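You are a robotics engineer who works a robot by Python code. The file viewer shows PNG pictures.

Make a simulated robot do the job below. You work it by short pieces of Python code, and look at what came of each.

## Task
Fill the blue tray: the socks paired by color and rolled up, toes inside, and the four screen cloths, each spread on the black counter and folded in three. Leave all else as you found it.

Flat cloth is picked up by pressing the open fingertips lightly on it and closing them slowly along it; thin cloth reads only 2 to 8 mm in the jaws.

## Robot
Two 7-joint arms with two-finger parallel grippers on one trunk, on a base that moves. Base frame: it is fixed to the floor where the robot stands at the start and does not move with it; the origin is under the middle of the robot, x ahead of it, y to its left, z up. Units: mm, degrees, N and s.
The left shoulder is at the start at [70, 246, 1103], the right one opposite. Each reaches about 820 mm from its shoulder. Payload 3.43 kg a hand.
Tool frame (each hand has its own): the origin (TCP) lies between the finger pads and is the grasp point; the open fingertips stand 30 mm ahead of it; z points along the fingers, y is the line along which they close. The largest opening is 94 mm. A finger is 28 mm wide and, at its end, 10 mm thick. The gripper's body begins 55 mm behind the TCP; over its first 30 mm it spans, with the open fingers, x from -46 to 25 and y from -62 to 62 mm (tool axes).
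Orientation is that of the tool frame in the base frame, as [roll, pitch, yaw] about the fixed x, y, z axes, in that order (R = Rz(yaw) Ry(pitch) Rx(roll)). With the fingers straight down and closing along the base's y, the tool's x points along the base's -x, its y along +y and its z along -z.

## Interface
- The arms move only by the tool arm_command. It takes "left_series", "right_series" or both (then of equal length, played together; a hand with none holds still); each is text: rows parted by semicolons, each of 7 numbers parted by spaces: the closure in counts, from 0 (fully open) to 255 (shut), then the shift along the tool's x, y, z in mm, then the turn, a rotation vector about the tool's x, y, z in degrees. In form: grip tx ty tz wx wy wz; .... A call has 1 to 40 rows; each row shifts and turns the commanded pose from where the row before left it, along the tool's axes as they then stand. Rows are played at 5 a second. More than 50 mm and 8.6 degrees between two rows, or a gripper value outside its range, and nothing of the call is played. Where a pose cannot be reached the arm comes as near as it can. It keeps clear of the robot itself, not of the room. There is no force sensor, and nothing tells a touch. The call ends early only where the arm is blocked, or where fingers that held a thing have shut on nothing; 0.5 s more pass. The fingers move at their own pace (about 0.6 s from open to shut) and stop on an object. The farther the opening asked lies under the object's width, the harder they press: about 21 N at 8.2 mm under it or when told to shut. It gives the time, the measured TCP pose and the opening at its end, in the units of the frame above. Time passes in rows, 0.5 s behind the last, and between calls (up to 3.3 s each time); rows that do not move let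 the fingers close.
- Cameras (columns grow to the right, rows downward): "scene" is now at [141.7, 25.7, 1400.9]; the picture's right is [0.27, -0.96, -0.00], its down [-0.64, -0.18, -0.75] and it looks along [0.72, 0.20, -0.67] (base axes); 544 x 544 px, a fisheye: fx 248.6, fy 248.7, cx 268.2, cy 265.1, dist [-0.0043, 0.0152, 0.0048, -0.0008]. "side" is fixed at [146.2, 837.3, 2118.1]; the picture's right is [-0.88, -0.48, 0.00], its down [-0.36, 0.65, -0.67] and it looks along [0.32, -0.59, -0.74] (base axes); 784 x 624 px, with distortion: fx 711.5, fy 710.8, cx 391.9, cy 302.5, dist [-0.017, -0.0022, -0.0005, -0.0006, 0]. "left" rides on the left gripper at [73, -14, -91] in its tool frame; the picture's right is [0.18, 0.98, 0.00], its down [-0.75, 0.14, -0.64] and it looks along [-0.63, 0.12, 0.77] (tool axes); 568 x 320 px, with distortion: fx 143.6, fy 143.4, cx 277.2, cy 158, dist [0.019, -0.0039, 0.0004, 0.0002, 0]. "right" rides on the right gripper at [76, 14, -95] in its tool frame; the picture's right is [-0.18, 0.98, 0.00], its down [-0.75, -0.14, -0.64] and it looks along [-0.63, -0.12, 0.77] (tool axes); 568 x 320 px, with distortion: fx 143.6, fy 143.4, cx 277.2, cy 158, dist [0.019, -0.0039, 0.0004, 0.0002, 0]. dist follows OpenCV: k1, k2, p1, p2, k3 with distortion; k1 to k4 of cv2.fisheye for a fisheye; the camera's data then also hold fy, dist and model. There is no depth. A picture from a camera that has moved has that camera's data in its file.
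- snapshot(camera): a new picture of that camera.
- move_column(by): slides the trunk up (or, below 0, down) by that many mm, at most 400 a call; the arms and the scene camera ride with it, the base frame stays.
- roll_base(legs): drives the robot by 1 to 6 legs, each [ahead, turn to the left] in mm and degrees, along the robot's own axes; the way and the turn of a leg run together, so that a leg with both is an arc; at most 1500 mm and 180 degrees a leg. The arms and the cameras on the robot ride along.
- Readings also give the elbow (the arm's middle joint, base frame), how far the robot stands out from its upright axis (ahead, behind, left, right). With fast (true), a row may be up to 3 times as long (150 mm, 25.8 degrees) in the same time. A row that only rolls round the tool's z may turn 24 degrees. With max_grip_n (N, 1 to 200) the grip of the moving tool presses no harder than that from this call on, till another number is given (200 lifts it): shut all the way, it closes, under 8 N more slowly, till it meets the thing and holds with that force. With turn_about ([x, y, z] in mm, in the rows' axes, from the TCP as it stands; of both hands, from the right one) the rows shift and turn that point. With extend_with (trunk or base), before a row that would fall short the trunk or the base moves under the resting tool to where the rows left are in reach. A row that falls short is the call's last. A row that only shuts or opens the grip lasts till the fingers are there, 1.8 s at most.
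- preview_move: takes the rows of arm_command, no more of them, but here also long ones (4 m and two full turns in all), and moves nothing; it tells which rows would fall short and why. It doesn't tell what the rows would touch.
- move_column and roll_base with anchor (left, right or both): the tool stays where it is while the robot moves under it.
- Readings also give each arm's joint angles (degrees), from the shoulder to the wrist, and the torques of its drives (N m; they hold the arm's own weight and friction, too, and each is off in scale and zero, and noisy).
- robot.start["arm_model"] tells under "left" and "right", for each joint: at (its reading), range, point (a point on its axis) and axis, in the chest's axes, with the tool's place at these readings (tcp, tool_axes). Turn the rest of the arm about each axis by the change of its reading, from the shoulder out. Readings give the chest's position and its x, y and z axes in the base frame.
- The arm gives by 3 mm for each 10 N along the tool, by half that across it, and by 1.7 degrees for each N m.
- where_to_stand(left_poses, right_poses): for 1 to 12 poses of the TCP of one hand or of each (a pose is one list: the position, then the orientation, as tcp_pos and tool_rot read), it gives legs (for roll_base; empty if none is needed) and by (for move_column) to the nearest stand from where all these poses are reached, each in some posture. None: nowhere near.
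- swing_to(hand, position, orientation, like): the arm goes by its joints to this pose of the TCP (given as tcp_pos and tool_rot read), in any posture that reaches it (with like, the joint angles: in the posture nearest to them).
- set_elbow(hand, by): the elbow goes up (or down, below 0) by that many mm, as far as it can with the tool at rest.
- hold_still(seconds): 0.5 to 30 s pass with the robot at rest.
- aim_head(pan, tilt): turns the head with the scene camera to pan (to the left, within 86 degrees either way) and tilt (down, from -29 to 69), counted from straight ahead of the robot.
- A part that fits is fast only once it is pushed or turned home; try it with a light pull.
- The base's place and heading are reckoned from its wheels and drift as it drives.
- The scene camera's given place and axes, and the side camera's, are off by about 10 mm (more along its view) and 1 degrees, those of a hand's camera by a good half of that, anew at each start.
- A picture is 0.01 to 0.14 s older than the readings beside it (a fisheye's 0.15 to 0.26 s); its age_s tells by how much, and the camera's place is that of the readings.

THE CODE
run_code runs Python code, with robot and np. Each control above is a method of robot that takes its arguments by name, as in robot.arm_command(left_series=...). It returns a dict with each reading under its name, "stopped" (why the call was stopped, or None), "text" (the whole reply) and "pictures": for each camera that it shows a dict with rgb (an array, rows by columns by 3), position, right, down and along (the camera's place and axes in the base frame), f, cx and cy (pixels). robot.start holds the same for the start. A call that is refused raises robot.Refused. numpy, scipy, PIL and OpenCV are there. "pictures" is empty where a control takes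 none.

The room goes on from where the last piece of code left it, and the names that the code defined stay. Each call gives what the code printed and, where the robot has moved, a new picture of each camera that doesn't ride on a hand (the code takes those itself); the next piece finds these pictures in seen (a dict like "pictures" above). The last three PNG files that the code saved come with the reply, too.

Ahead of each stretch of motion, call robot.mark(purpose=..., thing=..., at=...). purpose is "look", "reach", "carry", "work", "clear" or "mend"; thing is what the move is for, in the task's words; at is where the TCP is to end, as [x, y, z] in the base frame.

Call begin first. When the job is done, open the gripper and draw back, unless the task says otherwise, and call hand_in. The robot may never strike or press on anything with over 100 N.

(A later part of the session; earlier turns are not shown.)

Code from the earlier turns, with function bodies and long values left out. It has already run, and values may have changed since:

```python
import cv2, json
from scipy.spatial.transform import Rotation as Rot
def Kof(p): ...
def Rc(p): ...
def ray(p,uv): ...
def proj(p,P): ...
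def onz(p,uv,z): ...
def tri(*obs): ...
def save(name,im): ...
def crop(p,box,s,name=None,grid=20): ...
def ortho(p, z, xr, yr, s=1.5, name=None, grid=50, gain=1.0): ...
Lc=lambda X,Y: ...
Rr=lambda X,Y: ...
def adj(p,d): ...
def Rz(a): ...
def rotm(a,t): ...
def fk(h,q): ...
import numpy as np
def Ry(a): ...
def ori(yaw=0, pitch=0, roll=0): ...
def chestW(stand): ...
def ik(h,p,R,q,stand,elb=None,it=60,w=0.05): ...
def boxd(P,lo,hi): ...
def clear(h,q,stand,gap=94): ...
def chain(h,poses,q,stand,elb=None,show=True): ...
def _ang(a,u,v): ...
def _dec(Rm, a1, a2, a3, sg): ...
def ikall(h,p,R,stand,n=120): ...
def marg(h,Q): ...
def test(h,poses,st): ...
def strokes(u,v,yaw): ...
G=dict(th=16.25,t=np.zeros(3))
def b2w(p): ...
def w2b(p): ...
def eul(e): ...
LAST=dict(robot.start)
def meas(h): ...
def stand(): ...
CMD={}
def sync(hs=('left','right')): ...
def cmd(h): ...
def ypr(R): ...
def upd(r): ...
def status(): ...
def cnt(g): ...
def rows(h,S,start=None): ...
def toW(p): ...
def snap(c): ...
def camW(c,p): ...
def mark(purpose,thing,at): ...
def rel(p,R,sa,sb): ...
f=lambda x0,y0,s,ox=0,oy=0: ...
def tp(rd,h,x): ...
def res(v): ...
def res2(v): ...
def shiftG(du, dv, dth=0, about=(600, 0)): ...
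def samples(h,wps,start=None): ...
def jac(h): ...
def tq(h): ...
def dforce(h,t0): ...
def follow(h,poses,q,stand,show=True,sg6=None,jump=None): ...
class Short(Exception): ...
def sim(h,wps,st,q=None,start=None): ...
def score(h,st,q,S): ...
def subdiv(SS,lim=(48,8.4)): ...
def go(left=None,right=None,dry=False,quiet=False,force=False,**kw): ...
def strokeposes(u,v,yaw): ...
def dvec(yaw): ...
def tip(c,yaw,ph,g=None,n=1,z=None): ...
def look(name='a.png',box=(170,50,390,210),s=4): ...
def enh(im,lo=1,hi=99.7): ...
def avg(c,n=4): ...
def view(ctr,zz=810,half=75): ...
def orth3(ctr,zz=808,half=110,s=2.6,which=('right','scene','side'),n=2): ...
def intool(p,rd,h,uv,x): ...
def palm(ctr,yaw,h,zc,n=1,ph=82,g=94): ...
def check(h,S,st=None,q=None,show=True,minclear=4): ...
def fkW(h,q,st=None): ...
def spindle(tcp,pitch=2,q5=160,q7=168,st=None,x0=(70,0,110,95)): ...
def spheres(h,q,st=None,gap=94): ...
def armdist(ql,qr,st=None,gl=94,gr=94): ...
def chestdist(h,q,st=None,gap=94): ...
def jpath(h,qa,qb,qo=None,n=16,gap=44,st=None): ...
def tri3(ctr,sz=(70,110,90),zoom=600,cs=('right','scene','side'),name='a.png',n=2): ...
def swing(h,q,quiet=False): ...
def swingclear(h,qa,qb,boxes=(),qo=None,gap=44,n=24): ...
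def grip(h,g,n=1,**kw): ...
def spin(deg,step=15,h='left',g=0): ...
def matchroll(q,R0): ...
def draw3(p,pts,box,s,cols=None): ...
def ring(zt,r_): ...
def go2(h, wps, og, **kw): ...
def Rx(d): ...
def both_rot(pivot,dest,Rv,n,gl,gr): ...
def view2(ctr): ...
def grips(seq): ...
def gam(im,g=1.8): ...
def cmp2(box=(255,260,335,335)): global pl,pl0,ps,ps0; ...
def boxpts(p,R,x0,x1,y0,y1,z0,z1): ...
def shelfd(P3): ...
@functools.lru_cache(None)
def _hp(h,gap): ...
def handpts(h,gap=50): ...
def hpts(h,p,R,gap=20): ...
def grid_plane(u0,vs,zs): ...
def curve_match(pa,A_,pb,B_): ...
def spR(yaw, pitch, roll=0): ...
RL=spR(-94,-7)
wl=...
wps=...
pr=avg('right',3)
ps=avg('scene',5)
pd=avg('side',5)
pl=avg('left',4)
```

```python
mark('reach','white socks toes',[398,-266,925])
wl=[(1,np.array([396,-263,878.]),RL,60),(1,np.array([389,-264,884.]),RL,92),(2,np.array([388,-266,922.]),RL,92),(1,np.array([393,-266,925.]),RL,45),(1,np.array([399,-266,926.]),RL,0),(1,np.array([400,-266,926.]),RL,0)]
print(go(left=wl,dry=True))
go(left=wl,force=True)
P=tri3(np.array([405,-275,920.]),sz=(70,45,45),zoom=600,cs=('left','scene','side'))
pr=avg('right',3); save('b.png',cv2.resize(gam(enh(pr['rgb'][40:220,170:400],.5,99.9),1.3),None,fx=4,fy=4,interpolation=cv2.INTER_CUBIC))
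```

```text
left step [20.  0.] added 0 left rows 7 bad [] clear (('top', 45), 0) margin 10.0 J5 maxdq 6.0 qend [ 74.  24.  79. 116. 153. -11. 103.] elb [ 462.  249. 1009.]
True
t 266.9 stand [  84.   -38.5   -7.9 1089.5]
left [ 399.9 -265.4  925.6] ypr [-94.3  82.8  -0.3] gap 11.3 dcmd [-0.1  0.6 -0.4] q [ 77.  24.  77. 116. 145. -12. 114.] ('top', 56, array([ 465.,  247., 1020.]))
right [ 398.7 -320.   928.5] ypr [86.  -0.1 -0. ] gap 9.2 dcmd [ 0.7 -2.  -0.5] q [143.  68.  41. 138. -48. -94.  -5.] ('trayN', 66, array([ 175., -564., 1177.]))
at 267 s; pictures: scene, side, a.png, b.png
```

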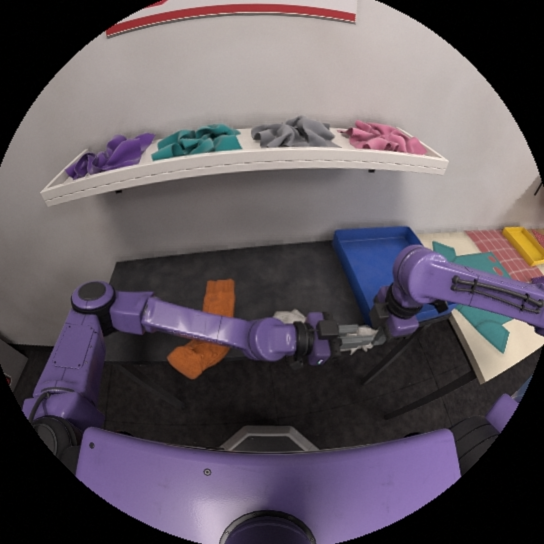

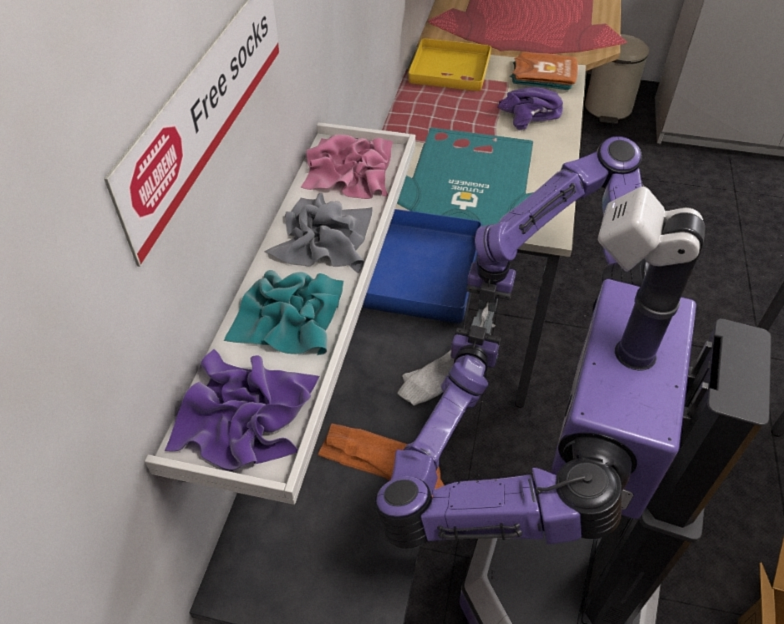

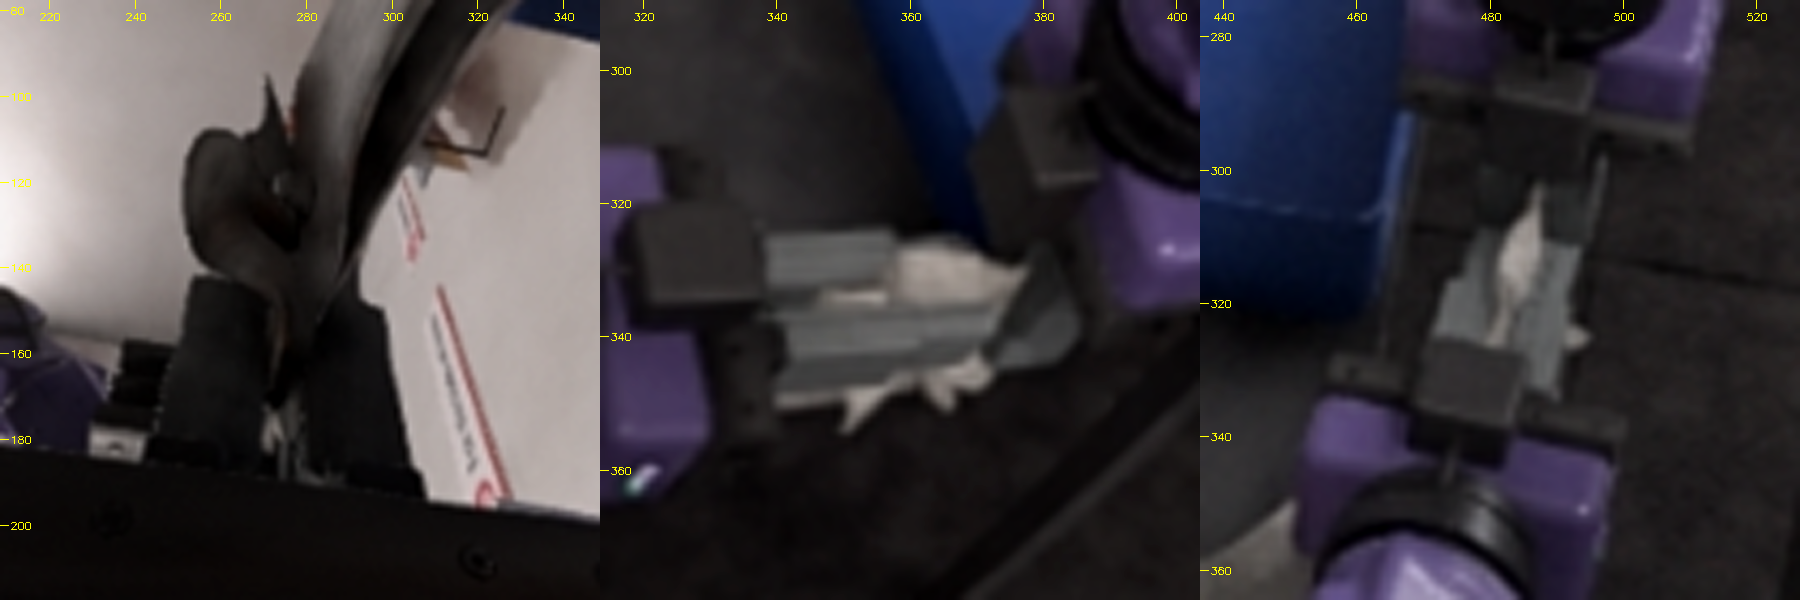

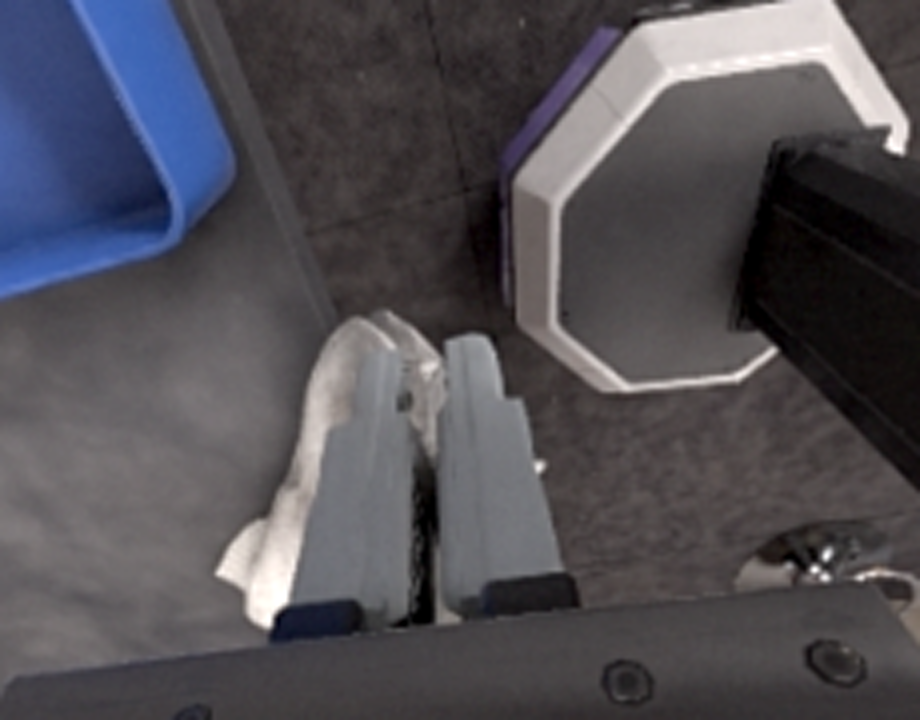

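```python
ps=avg('scene',4); pd=avg('side',4)
save('a.png',np.hstack([ortho(p,804,(430,630),(-250,-50),4,None,25,1.2) for p in (ps,pd)]))
```

```text
at 267 s; pictures: a.png
```

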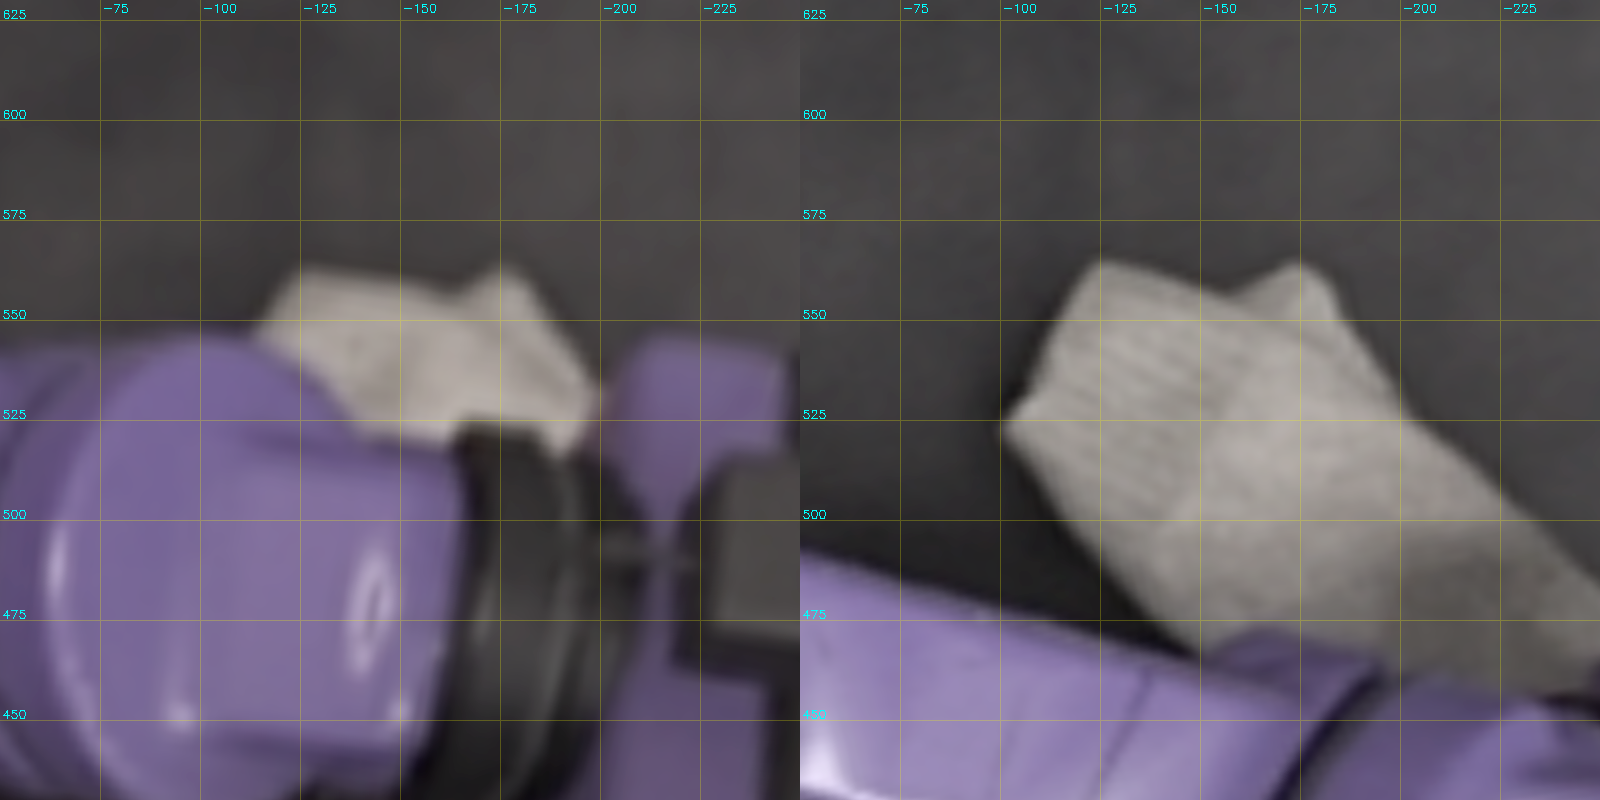

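```python
pL,RL=cmd('left')
mark('reach','white socks cuff',[531,-158,832])
wr=[tip([398,-319],86,0,40,n=1,z=900),tip([402,-328],86,0,44,n=2,z=945),tip([470,-300],100,0,42,n=3,z=965),tip([535,-205],122,0,40,n=4,z=915),tip([540,-166],131,0,40,n=3,z=868)]
wl=[(3,pL,RL,0),(4,np.array([371,-258,896.]),spR(-96,-7),0)]
print(go(left=wl,right=wr,dry=True))
go(left=wl,right=wr,force=True)
pr=avg('right',3); ps=avg('scene',2); pd=avg('side',2)
save('a.png',np.hstack([ortho(p,804,(430,630),(-250,-50),3,None,25,1.2) for p in (pr,ps,pd)]))
save('b.png',cv2.resize(enh(pr['rgb'],.5,99.9),None,fx=2.6,fy=2.6,interpolation=cv2.INTER_CUBIC))
```

```text
left step [14.3  0.5] added 0 left rows 13 bad [] clear (('top', 55), 0) margin 16.0 J5 maxdq 4.0 qend [ 68.  24.  78. 118. 146. -11. 103.] elb [452. 254. 983.]
right step [35.9  5.5] added 0 right rows 13 bad [] clear (('shelf', 30), 9) margin 6.0 J4 maxdq 7.0 qend [117.  25.  60. 102. -45. -81. -49.] elb [ 355. -423. 1200.]
True
t 270.0 stand [  84.2  -38.4   -7.9 1089.1]
left [ 371.4 -257.7  895.6] ypr [-96.1  82.9  -0.1] gap 11.3 dcmd [ 0.4  0.3 -0.4] q [ 71.  24.  76. 118. 140. -12. 112.] ('top', 66, array([456., 251., 992.]))
right [ 539.7 -166.4  897.7] ypr [ 1.311e+02 -2.000e-01  1.000e-01] gap 39.2 dcmd [-0.3 -0.4 -0.3] q [114.  26.  63. 102. -47. -84. -46.] ('shelf', 59, array([ 357., -429., 1188.]))
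at 270 s; pictures: scene, side, a.png, b.png
```

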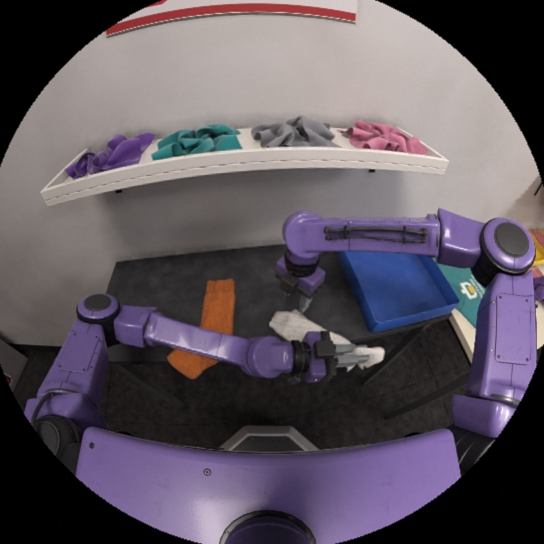

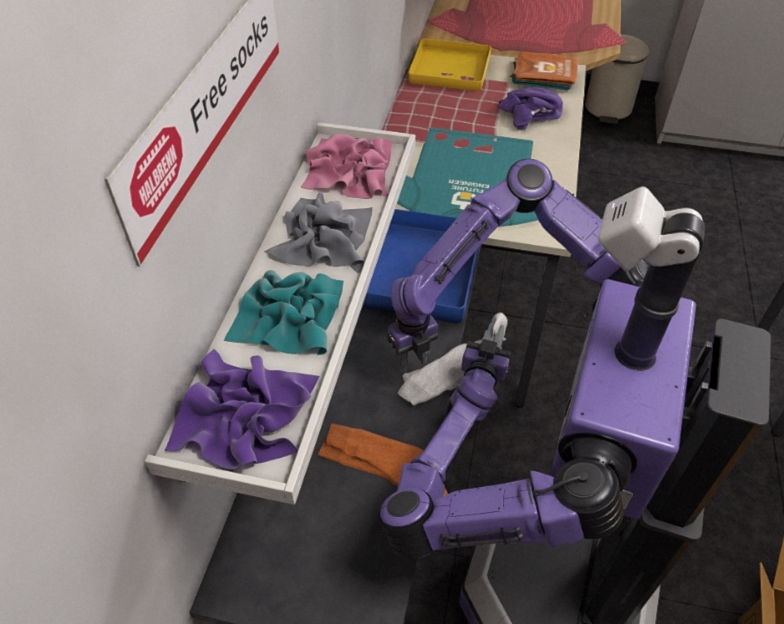

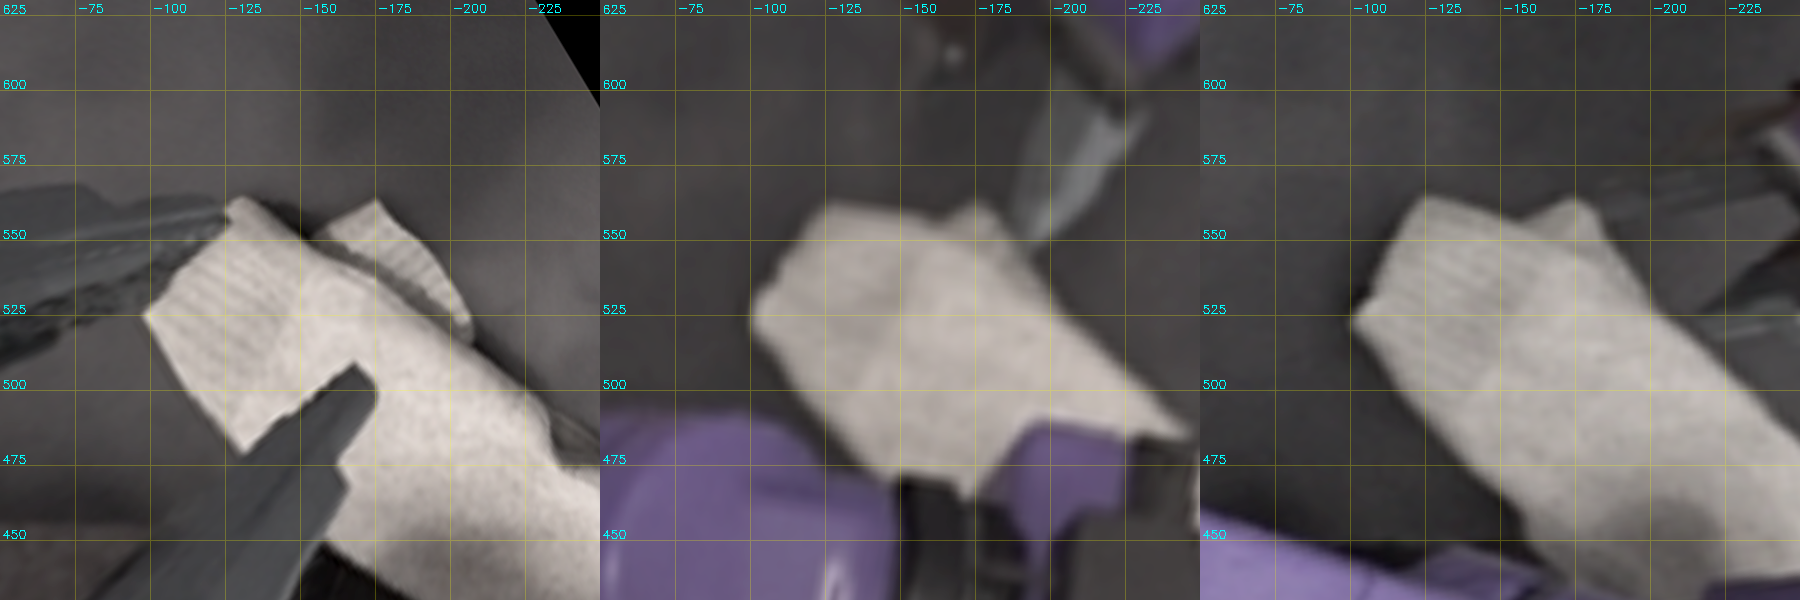

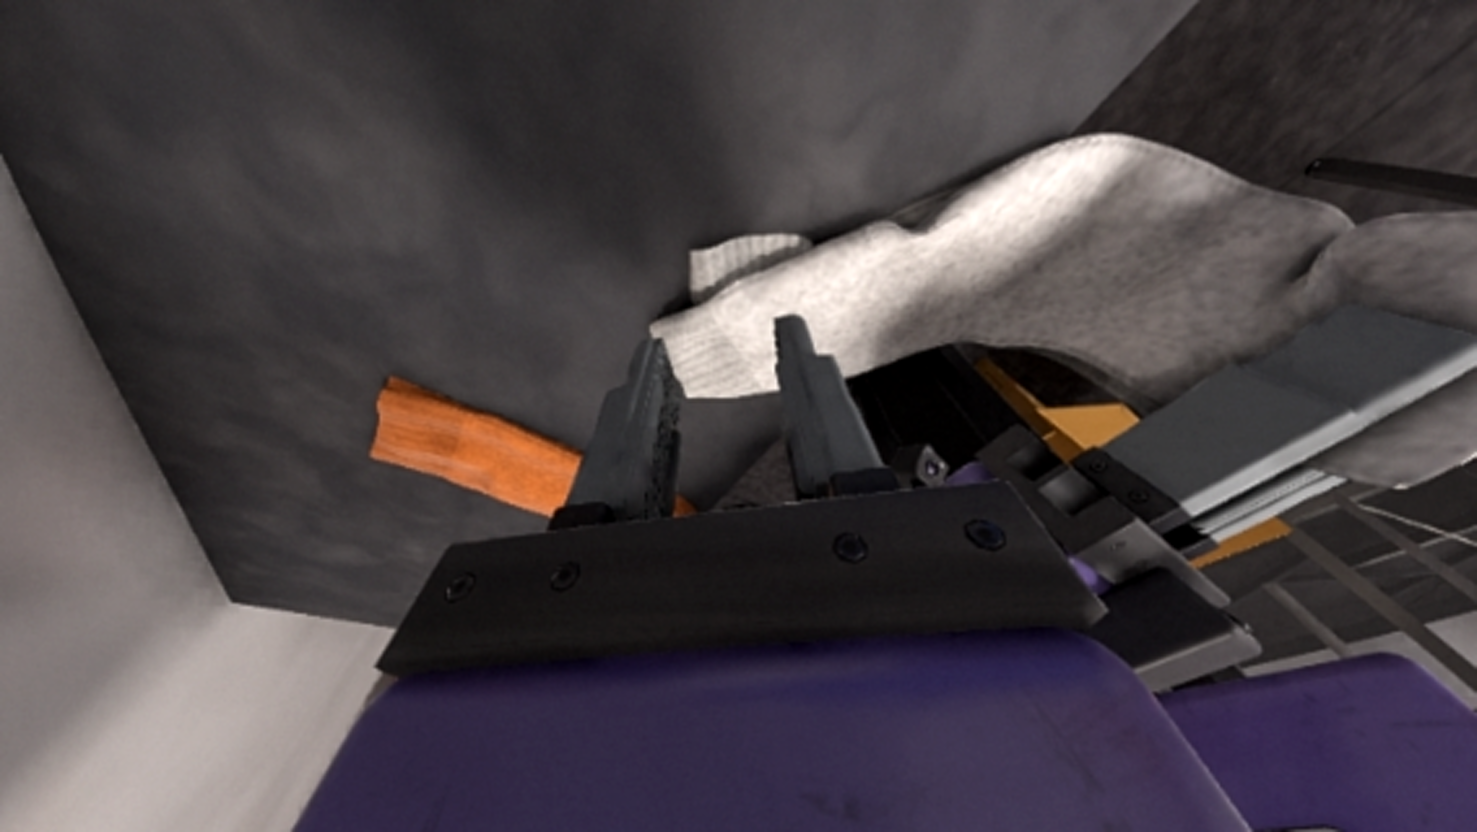

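```python
def pinch_wps(c0,yaw,g,z,n0=2):
    return [tip(c0,yaw,0,g,n=n0,z=z+22),tip(c0,yaw,0,g,n=2,z=z+2.4),tip(c0,yaw,0,g,n=1,z=z+.2),tip(c0,yaw,0,g,n=1,z=z),tip(c0,yaw,0,14,n=5,z=z+1),tip(c0,yaw,0,0,n=3,z=z+1.6),tip(c0,yaw,0,0,n=2,z=z+2.6)]
wps=pinch_wps([513,-174],147,40,802.2,3)
print(go(right=wps,dry=True))
go(right=wps)
pr=avg('right',2)
save('b.png',cv2.resize(enh(pr['rgb'],.5,99.9),None,fx=2.6,fy=2.6,interpolation=cv2.INTER_CUBIC))
```

```text
right step [21.   5.3] added 0 right rows 17 bad [] clear (('shelf', 73), 0) margin 35.0 J4 maxdq 5.0 qend [107.  29.  61. 108. -59. -78. -59.] elb [ 359. -443. 1155.]
True
t 274.8 stand [  83.3  -38.2   -7.9 1089.7]
left [ 370.3 -257.5  895.9] ypr [-96.   82.9  -0. ] gap 11.3 dcmd [-0.7  0.5 -0.1] q [ 71.  24.  76. 118. 140. -12. 112.] ('top', 67, array([455., 251., 992.]))
right [ 512.9 -174.8  836.6] ypr [1.474e+02 1.000e-01 1.000e-01] gap 8.1 dcmd [-0.1 -0.8  1.8] q [107.  29.  62. 108. -59. -79. -59.] ('top', 89, array([ 358., -444., 1153.]))
at 275 s; pictures: scene, side, b.png
```

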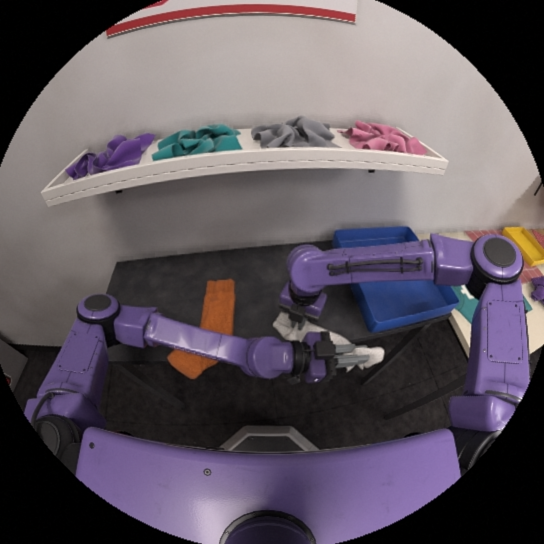

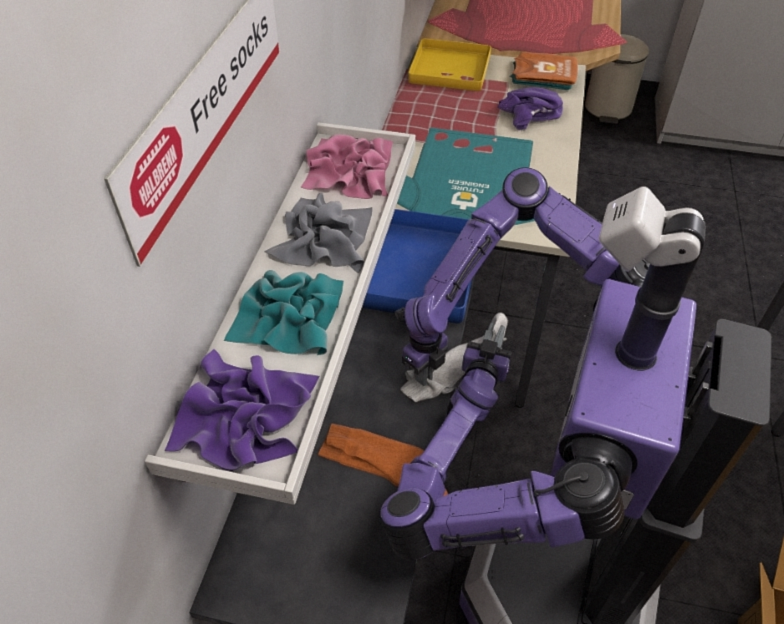

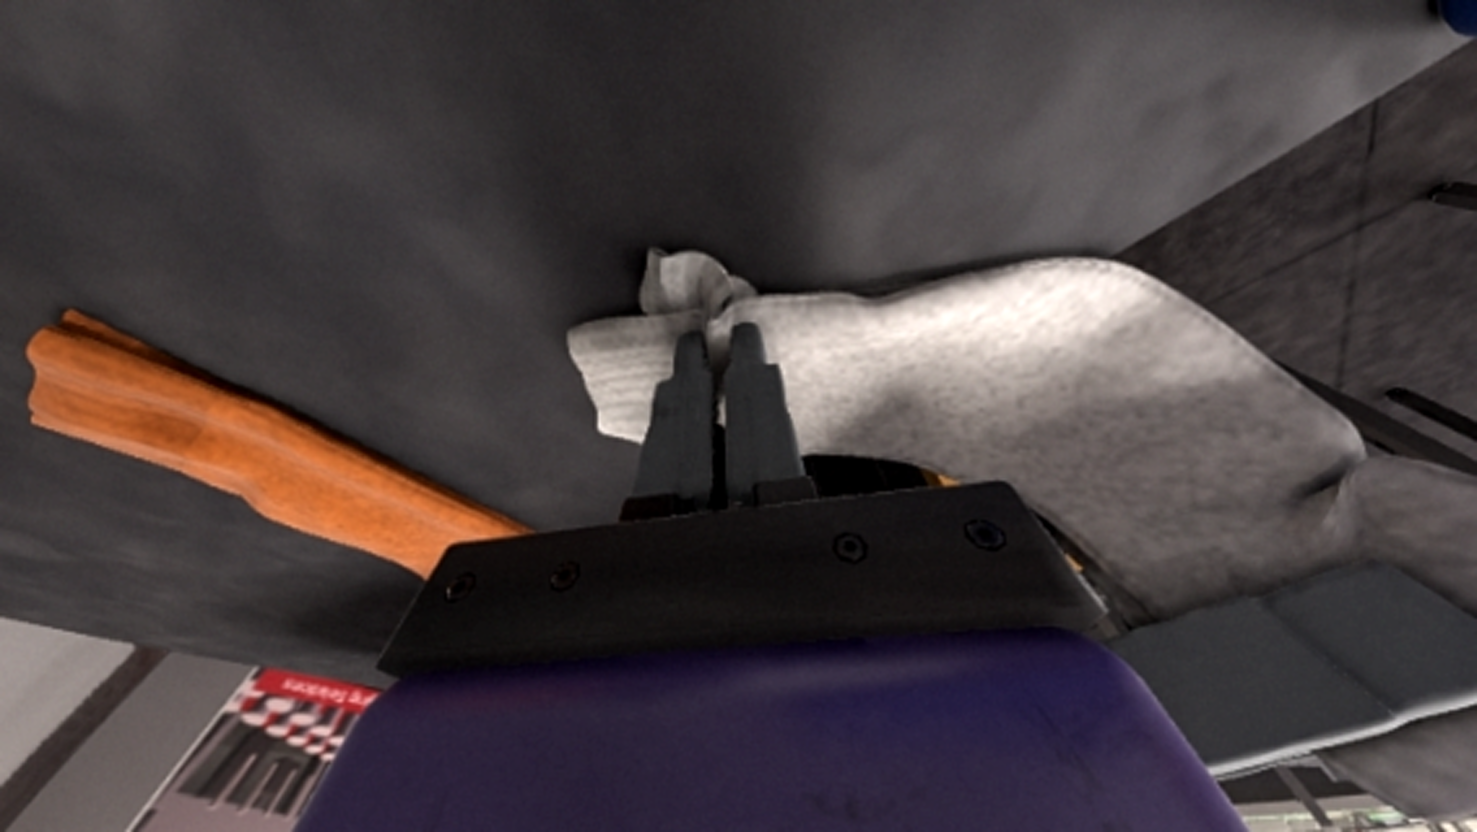

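```python
mark('work','white socks',[553,-292,918])
wps=[tip([516,-182],144,0,0,n=2,z=826),tip([532,-220],125,-3,0,n=3,z=858),tip([547,-262],103,-7,0,n=3,z=880),tip([553,-292],86,-10,0,n=3,z=888)]
print(go(right=wps,dry=True))
go(right=wps)
P=tri3(np.array([465,-280,885.]),sz=(150,80,80),zoom=600,cs=('right','scene','side'))
pl=avg('left',2); save('b.png',cv2.resize(gam(enh(pl['rgb'],.5,99.9),1.3),None,fx=2.4,fy=2.4,interpolation=cv2.INTER_CUBIC))
```

```text
right step [19.   7.5] added 0 right rows 11 bad [] clear (('trayL', 60), 10) margin 31.0 J4 maxdq 6.0 qend [125.  46.  52. 113. -58. -78. -13.] elb [ 279. -508. 1200.]
True
t 277.5 stand [  84.   -38.5   -7.9 1089.9]
left [ 370.8 -257.8  895.7] ypr [-96.1  82.9  -0.1] gap 11.3 dcmd [-0.2  0.2 -0.3] q [ 71.  24.  76. 118. 140. -12. 112.] ('top', 66, array([456., 251., 992.]))
right [ 547.6 -292.7  917.3] ypr [86.5 -0.2 -9.8] gap 7.3 dcmd [-0.2 -1.  -0.2] q [125.  46.  52. 113. -58. -78. -14.] ('trayL', 59, array([ 279., -508., 1201.]))
at 278 s; pictures: scene, side, a.png, b.png
```

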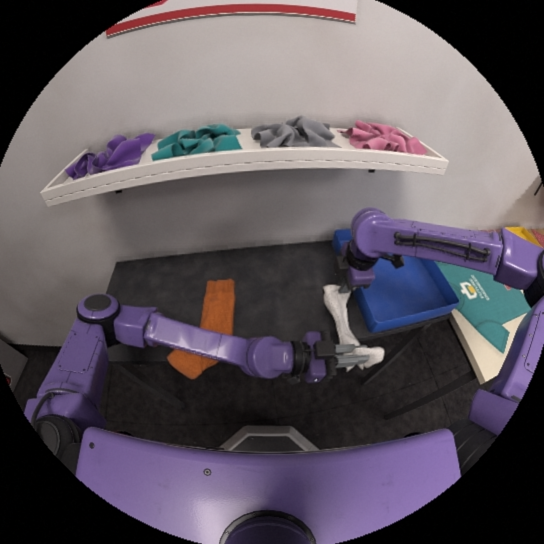

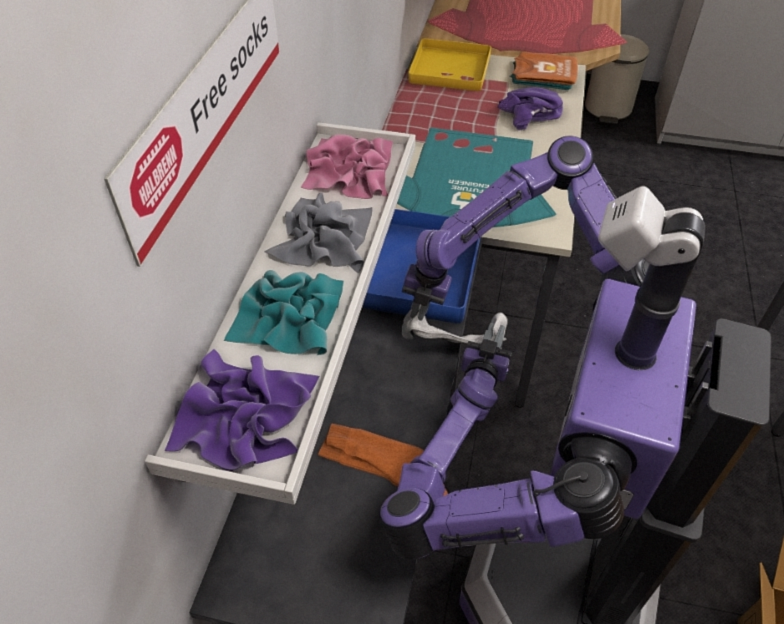

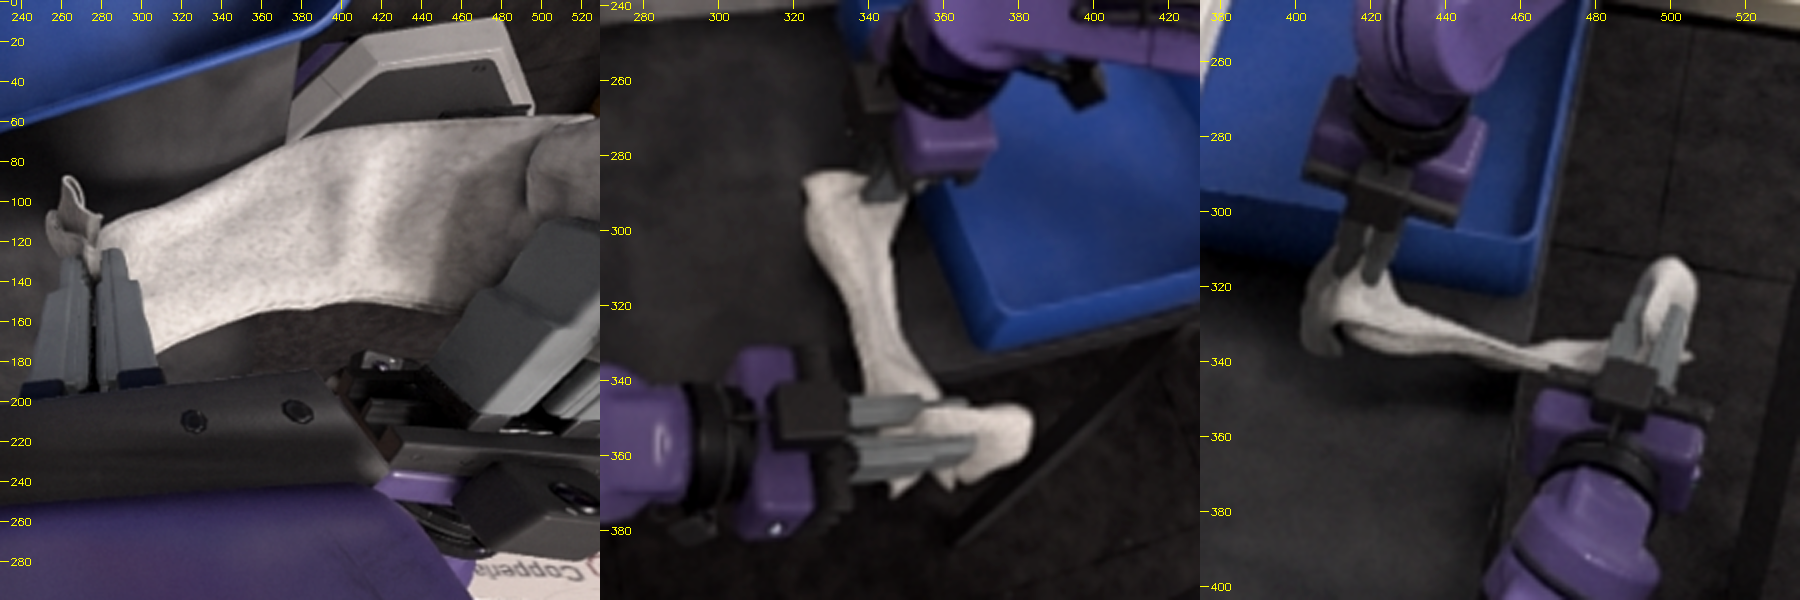

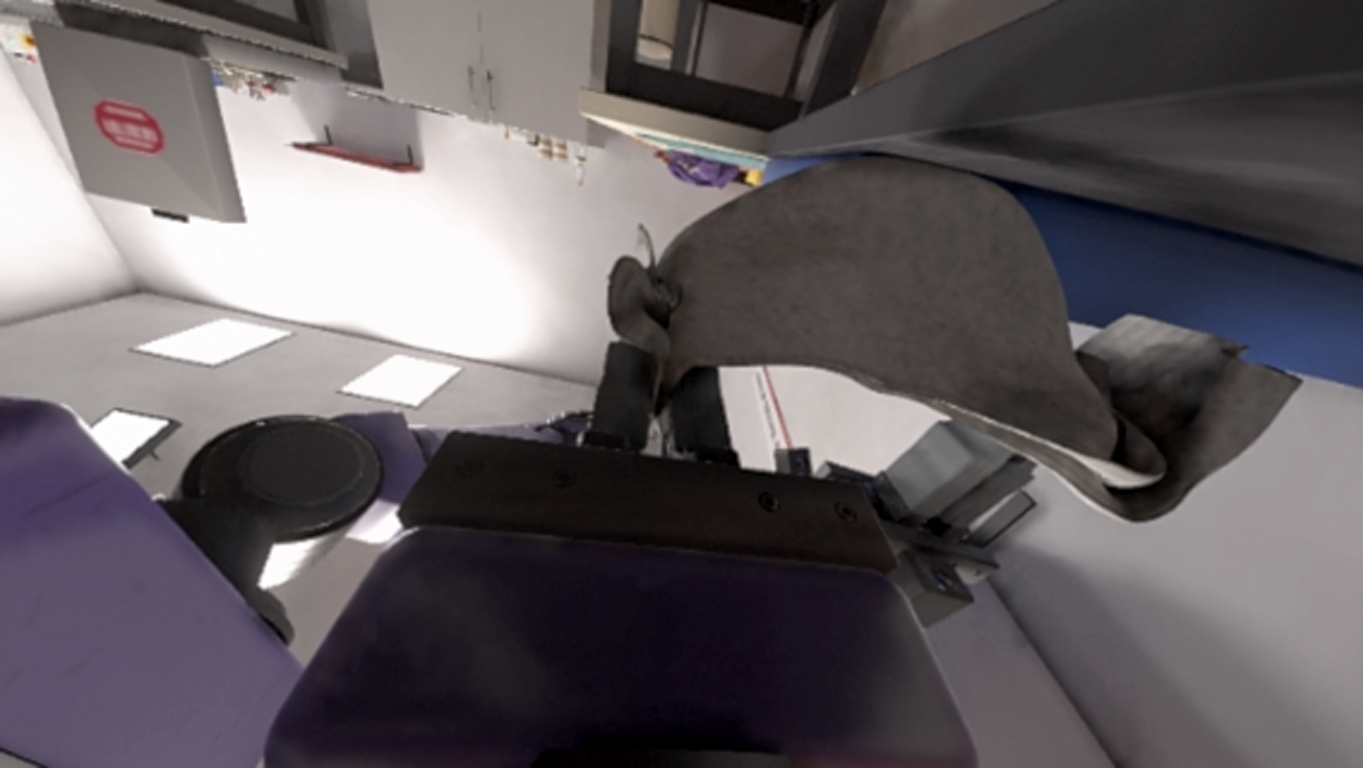

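```python
def wind(deg,wr=None,step=15):
    n=int(np.ceil(abs(deg)/step)); L='; '.join(['%d 0 0 0 0 0 %.3f'%(cnt(0),deg/n)]*n); kw={'left_series':L}
    if wr is not None:
        S=samples('right',[(n,)+tuple(wr[1:])]); assert len(S)==n and check('right',S,show=False) is not None
        kw['right_series']=rows('right',S)[0]
    r=upd(robot.arm_command(**kw))
    if wr is not None: CMD['right']=(w2b(S[-1][0]),Rz(G['th'])@S[-1][1])
    sync(('left',)); print([l for l in r['text'].split('\n') if 'left joints allow' in l or 'reach' in l or 'stop' in l]); status()
wind(190,tip([551,-292],86,-10,0,z=893))
P=tri3(np.array([440,-280,885.]),sz=(150,70,70),zoom=600,cs=('right','scene','side'))
pl=avg('left',2); save('b.png',cv2.resize(gam(enh(pl['rgb'],.5,99.9),1.3),None,fx=2.4,fy=2.4,interpolation=cv2.INTER_CUBIC))
```

```text
["left joints allow a turn about the tool's z of: [60.0, -280.0]"]
t 280.8 stand [  84.2  -38.5   -7.9 1089.1]
left [ 371.9 -258.1  895.5] ypr [ 82.6 -82.9  -9.7] gap 10.3 dcmd [0. 0. 0.] q [116.  -5.  41. 117. 137. -60.  -8.] ('top', 76, array([ 447.,  115., 1193.]))
right [ 546.1 -292.2  922.1] ypr [ 86.2  -0.3 -10.2] gap 7.3 dcmd [ 0.3 -0.5 -0.4] q [126.  46.  52. 113. -58. -78. -13.] ('trayL', 62, array([ 277., -509., 1203.]))
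at 282 s; pictures: scene, side, a.png, b.png
```

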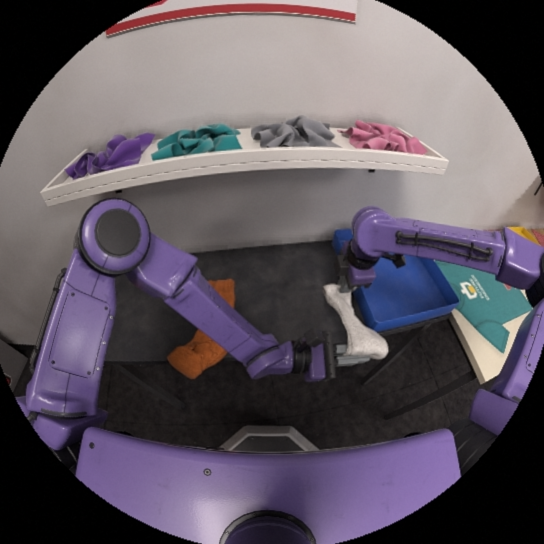

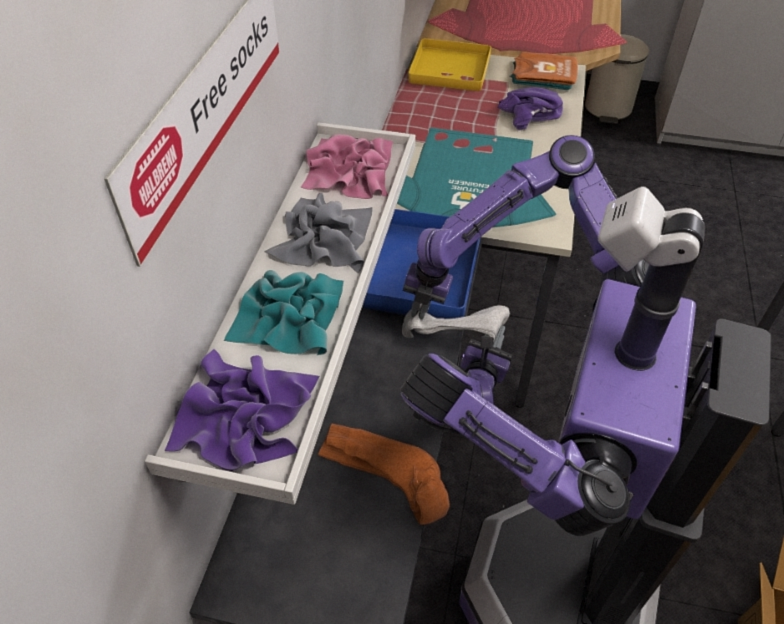

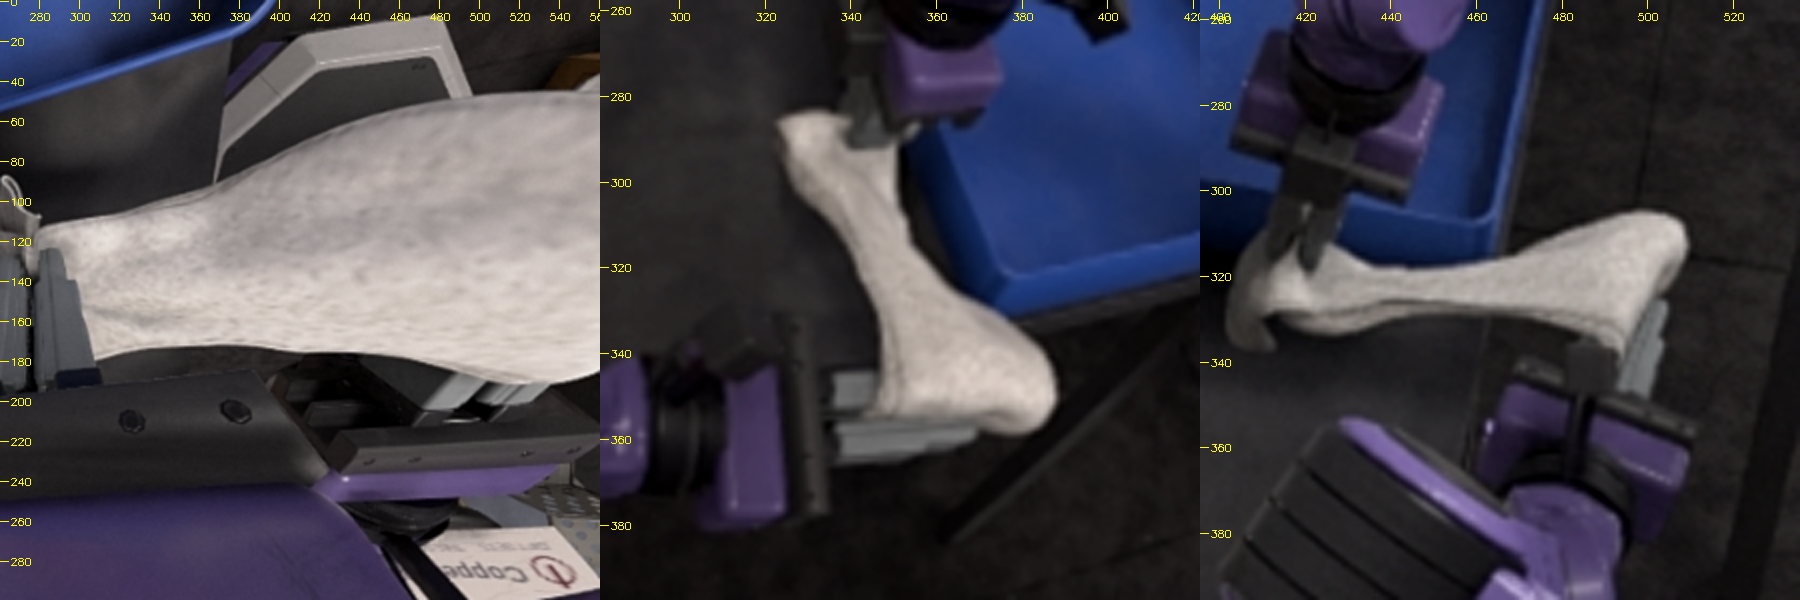

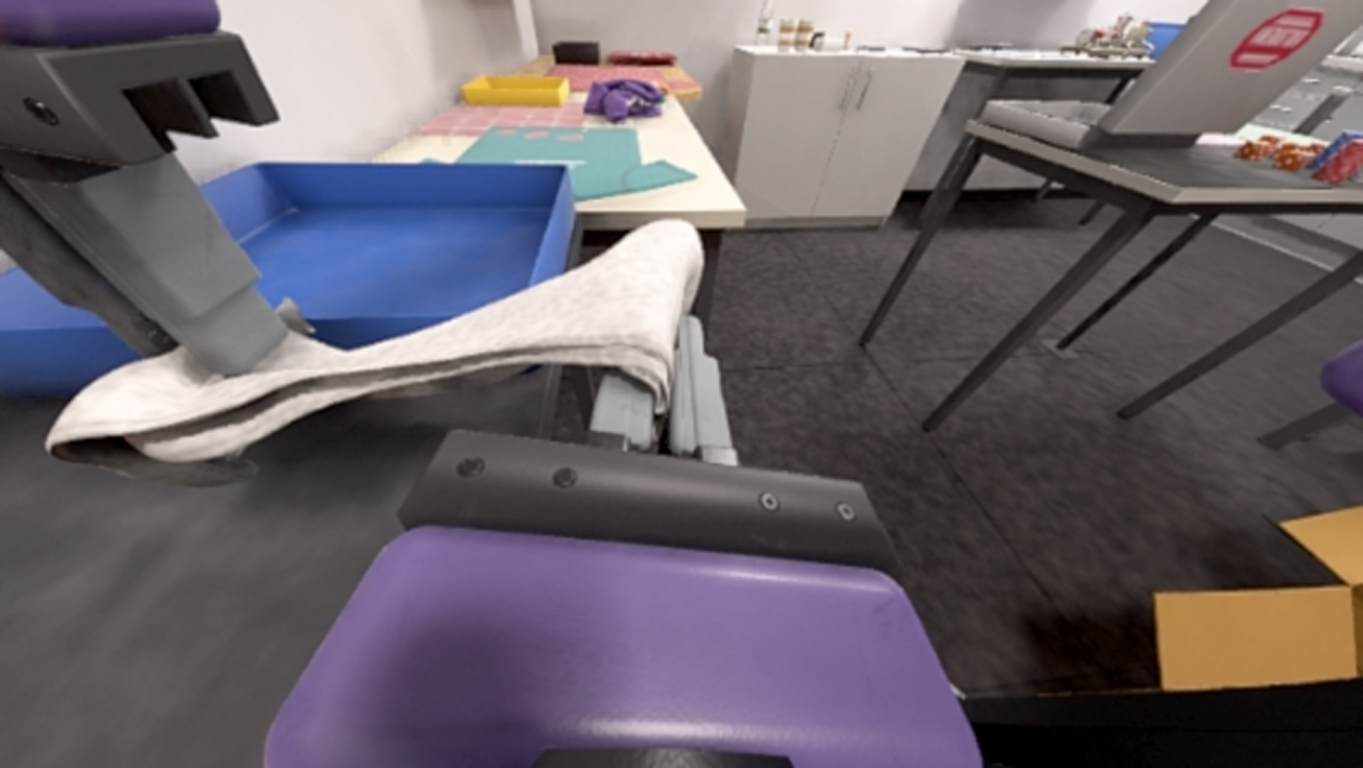

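```python
r=upd(robot.set_elbow(hand='left',by=-225)); sync(('left',)); status()
q0=np.array(LAST['left_joint angles']); pL,RL=meas('left')
def plan_spin(tcp,deg,pitch,q5=None):
    q0=np.array(LAST['left_joint angles']); pL,RL=meas('left')
    qa=spindle(np.array(tcp,float),pitch=pitch,q5=q0[4],q7=q0[6],x0=q0[:4])[0]; qa=matchroll(qa,RL)
    s=qa[4]+qa[6]-deg
    qa[4]=q5 if q5 is not None else min(qa[4],s+168); qa[6]=s-qa[4]
    print('q',qa.round(1),'clear',swingclear('left',q0,qa,(),np.array(LAST['right_joint angles']),12,n=40))
    for t in np.linspace(0,1,6):
        p,R,Ps=fkW('left',q0+(qa-q0)*t); print('  ',p.round(),R[:,2].round(2))
    return qa
qa=plan_spin([448,-258,912],150,-6)
```

```text
t 284.1 stand [  84.   -38.4   -7.9 1089.7]
left [ 371.3 -258.2  895.7] ypr [ 82.7 -83.   -9.8] gap 10.3 dcmd [0. 0. 0.] q [ 66.  25.  80. 117. 154.  -9. -97.] ('top', 76, array([447., 256., 973.]))
right [ 545.8 -292.   922. ] ypr [ 86.2  -0.3 -10.2] gap 7.3 dcmd [-0.  -0.3 -0.5] q [126.  46.  53. 114. -58. -79. -13.] ('trayL', 62, array([ 277., -509., 1202.]))
q [  66.4   26.4   86.3  109.4   72.9    0.  -168. ] clear [ 40  48 107]
   [ 371. -258.  896.] [-0.11 -0.99 -0.12]
   [ 386. -260.  905.] [-0.1  -0.99 -0.09]
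   [ 399. -260.  910.] [-0.1  -0.99 -0.07]
   [ 413. -260.  913.] [-0.09 -0.99 -0.07]
   [ 429. -259.  913.] [-0.08 -0.99 -0.08]
   [ 448. -258.  912.] [-0.05 -0.99 -0.1 ]
at 284 s; pictures: scene, side
```

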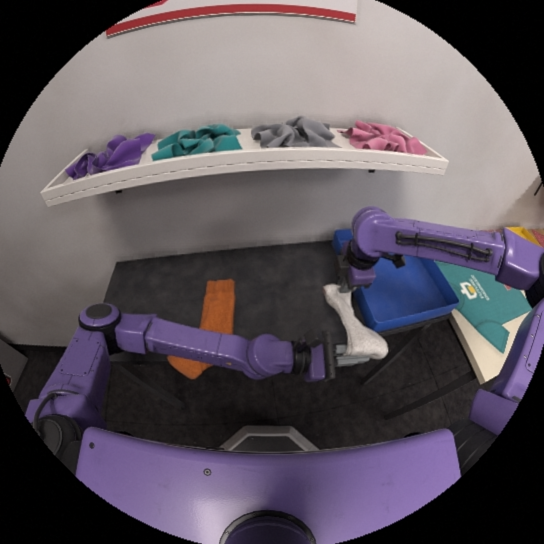

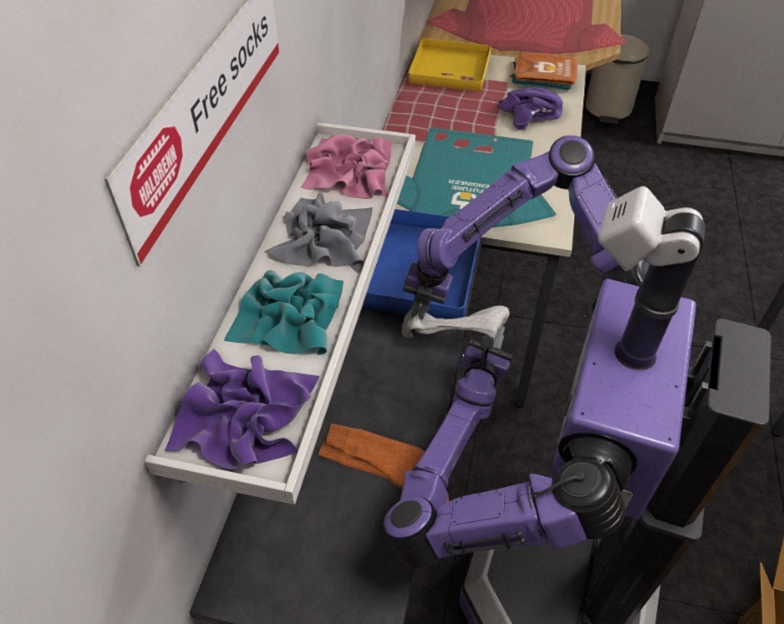

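```python
qa=plan_spin([447,-238,912],150,-6)
mark('work','white socks',[447,-238,912])
r=swing('left',qa)
def view3(ctr):
    P=tri3(np.array(ctr,float),sz=(150,55,55),zoom=600,cs=('right','scene','side'))
    pl=avg('left',2); save('b.png',cv2.resize(gam(enh(pl['rgb'][20:260,100:460],.5,99.9),1.3),None,fx=3,fy=3,interpolation=cv2.INTER_CUBIC)); return P
P=view3([480,-270,900])
```

```text
q [  65.8   30.5   86.5  112.9   72.4    0.  -168. ] clear [ 42  52 105]
   [ 371. -258.  896.] [-0.11 -0.99 -0.12]
   [ 386. -256.  905.] [-0.1  -0.99 -0.09]
   [ 399. -252.  910.] [-0.09 -0.99 -0.07]
   [ 413. -248.  913.] [-0.09 -0.99 -0.07]
   [ 429. -243.  913.] [-0.07 -0.99 -0.08]
   [ 447. -238.  912.] [-0.04 -0.99 -0.1 ]
Traceback (most recent call last):
  File "code140", line 4, in <module>
    r=swing('left',qa)
  File "code71", line 10, in swing
    r=upd(robot.swing_to(hand=h,position=[round(float(x),2) for x in w2b(p)],orientation=[round(float(x),3) for x in Rot.from_matrix(Rb).as_euler('xyz',degrees=True)],like=[round(float(x),2) for x in q]))
          ~~~~~~~~~~~~~~^^^^^^^^^^^^^^^^^^^^^^^^^^^^^^^^^^^^^^^^^^^^^^^^^^^^^^^^^^^^^^^^^^^^^^^^^^^^^^^^^^^^^^^^^^^^^^^^^^^^^^^^^^^^^^^^^^^^^^^^^^^^^^^^^^^^^^^^^^^^^^^^^^^^^^^^^^^^^^^^^^^^^^^^^^^^^^^^^^^
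Refused: it found no way there; nothing moved
at 285 s; pictures: scene, side
```

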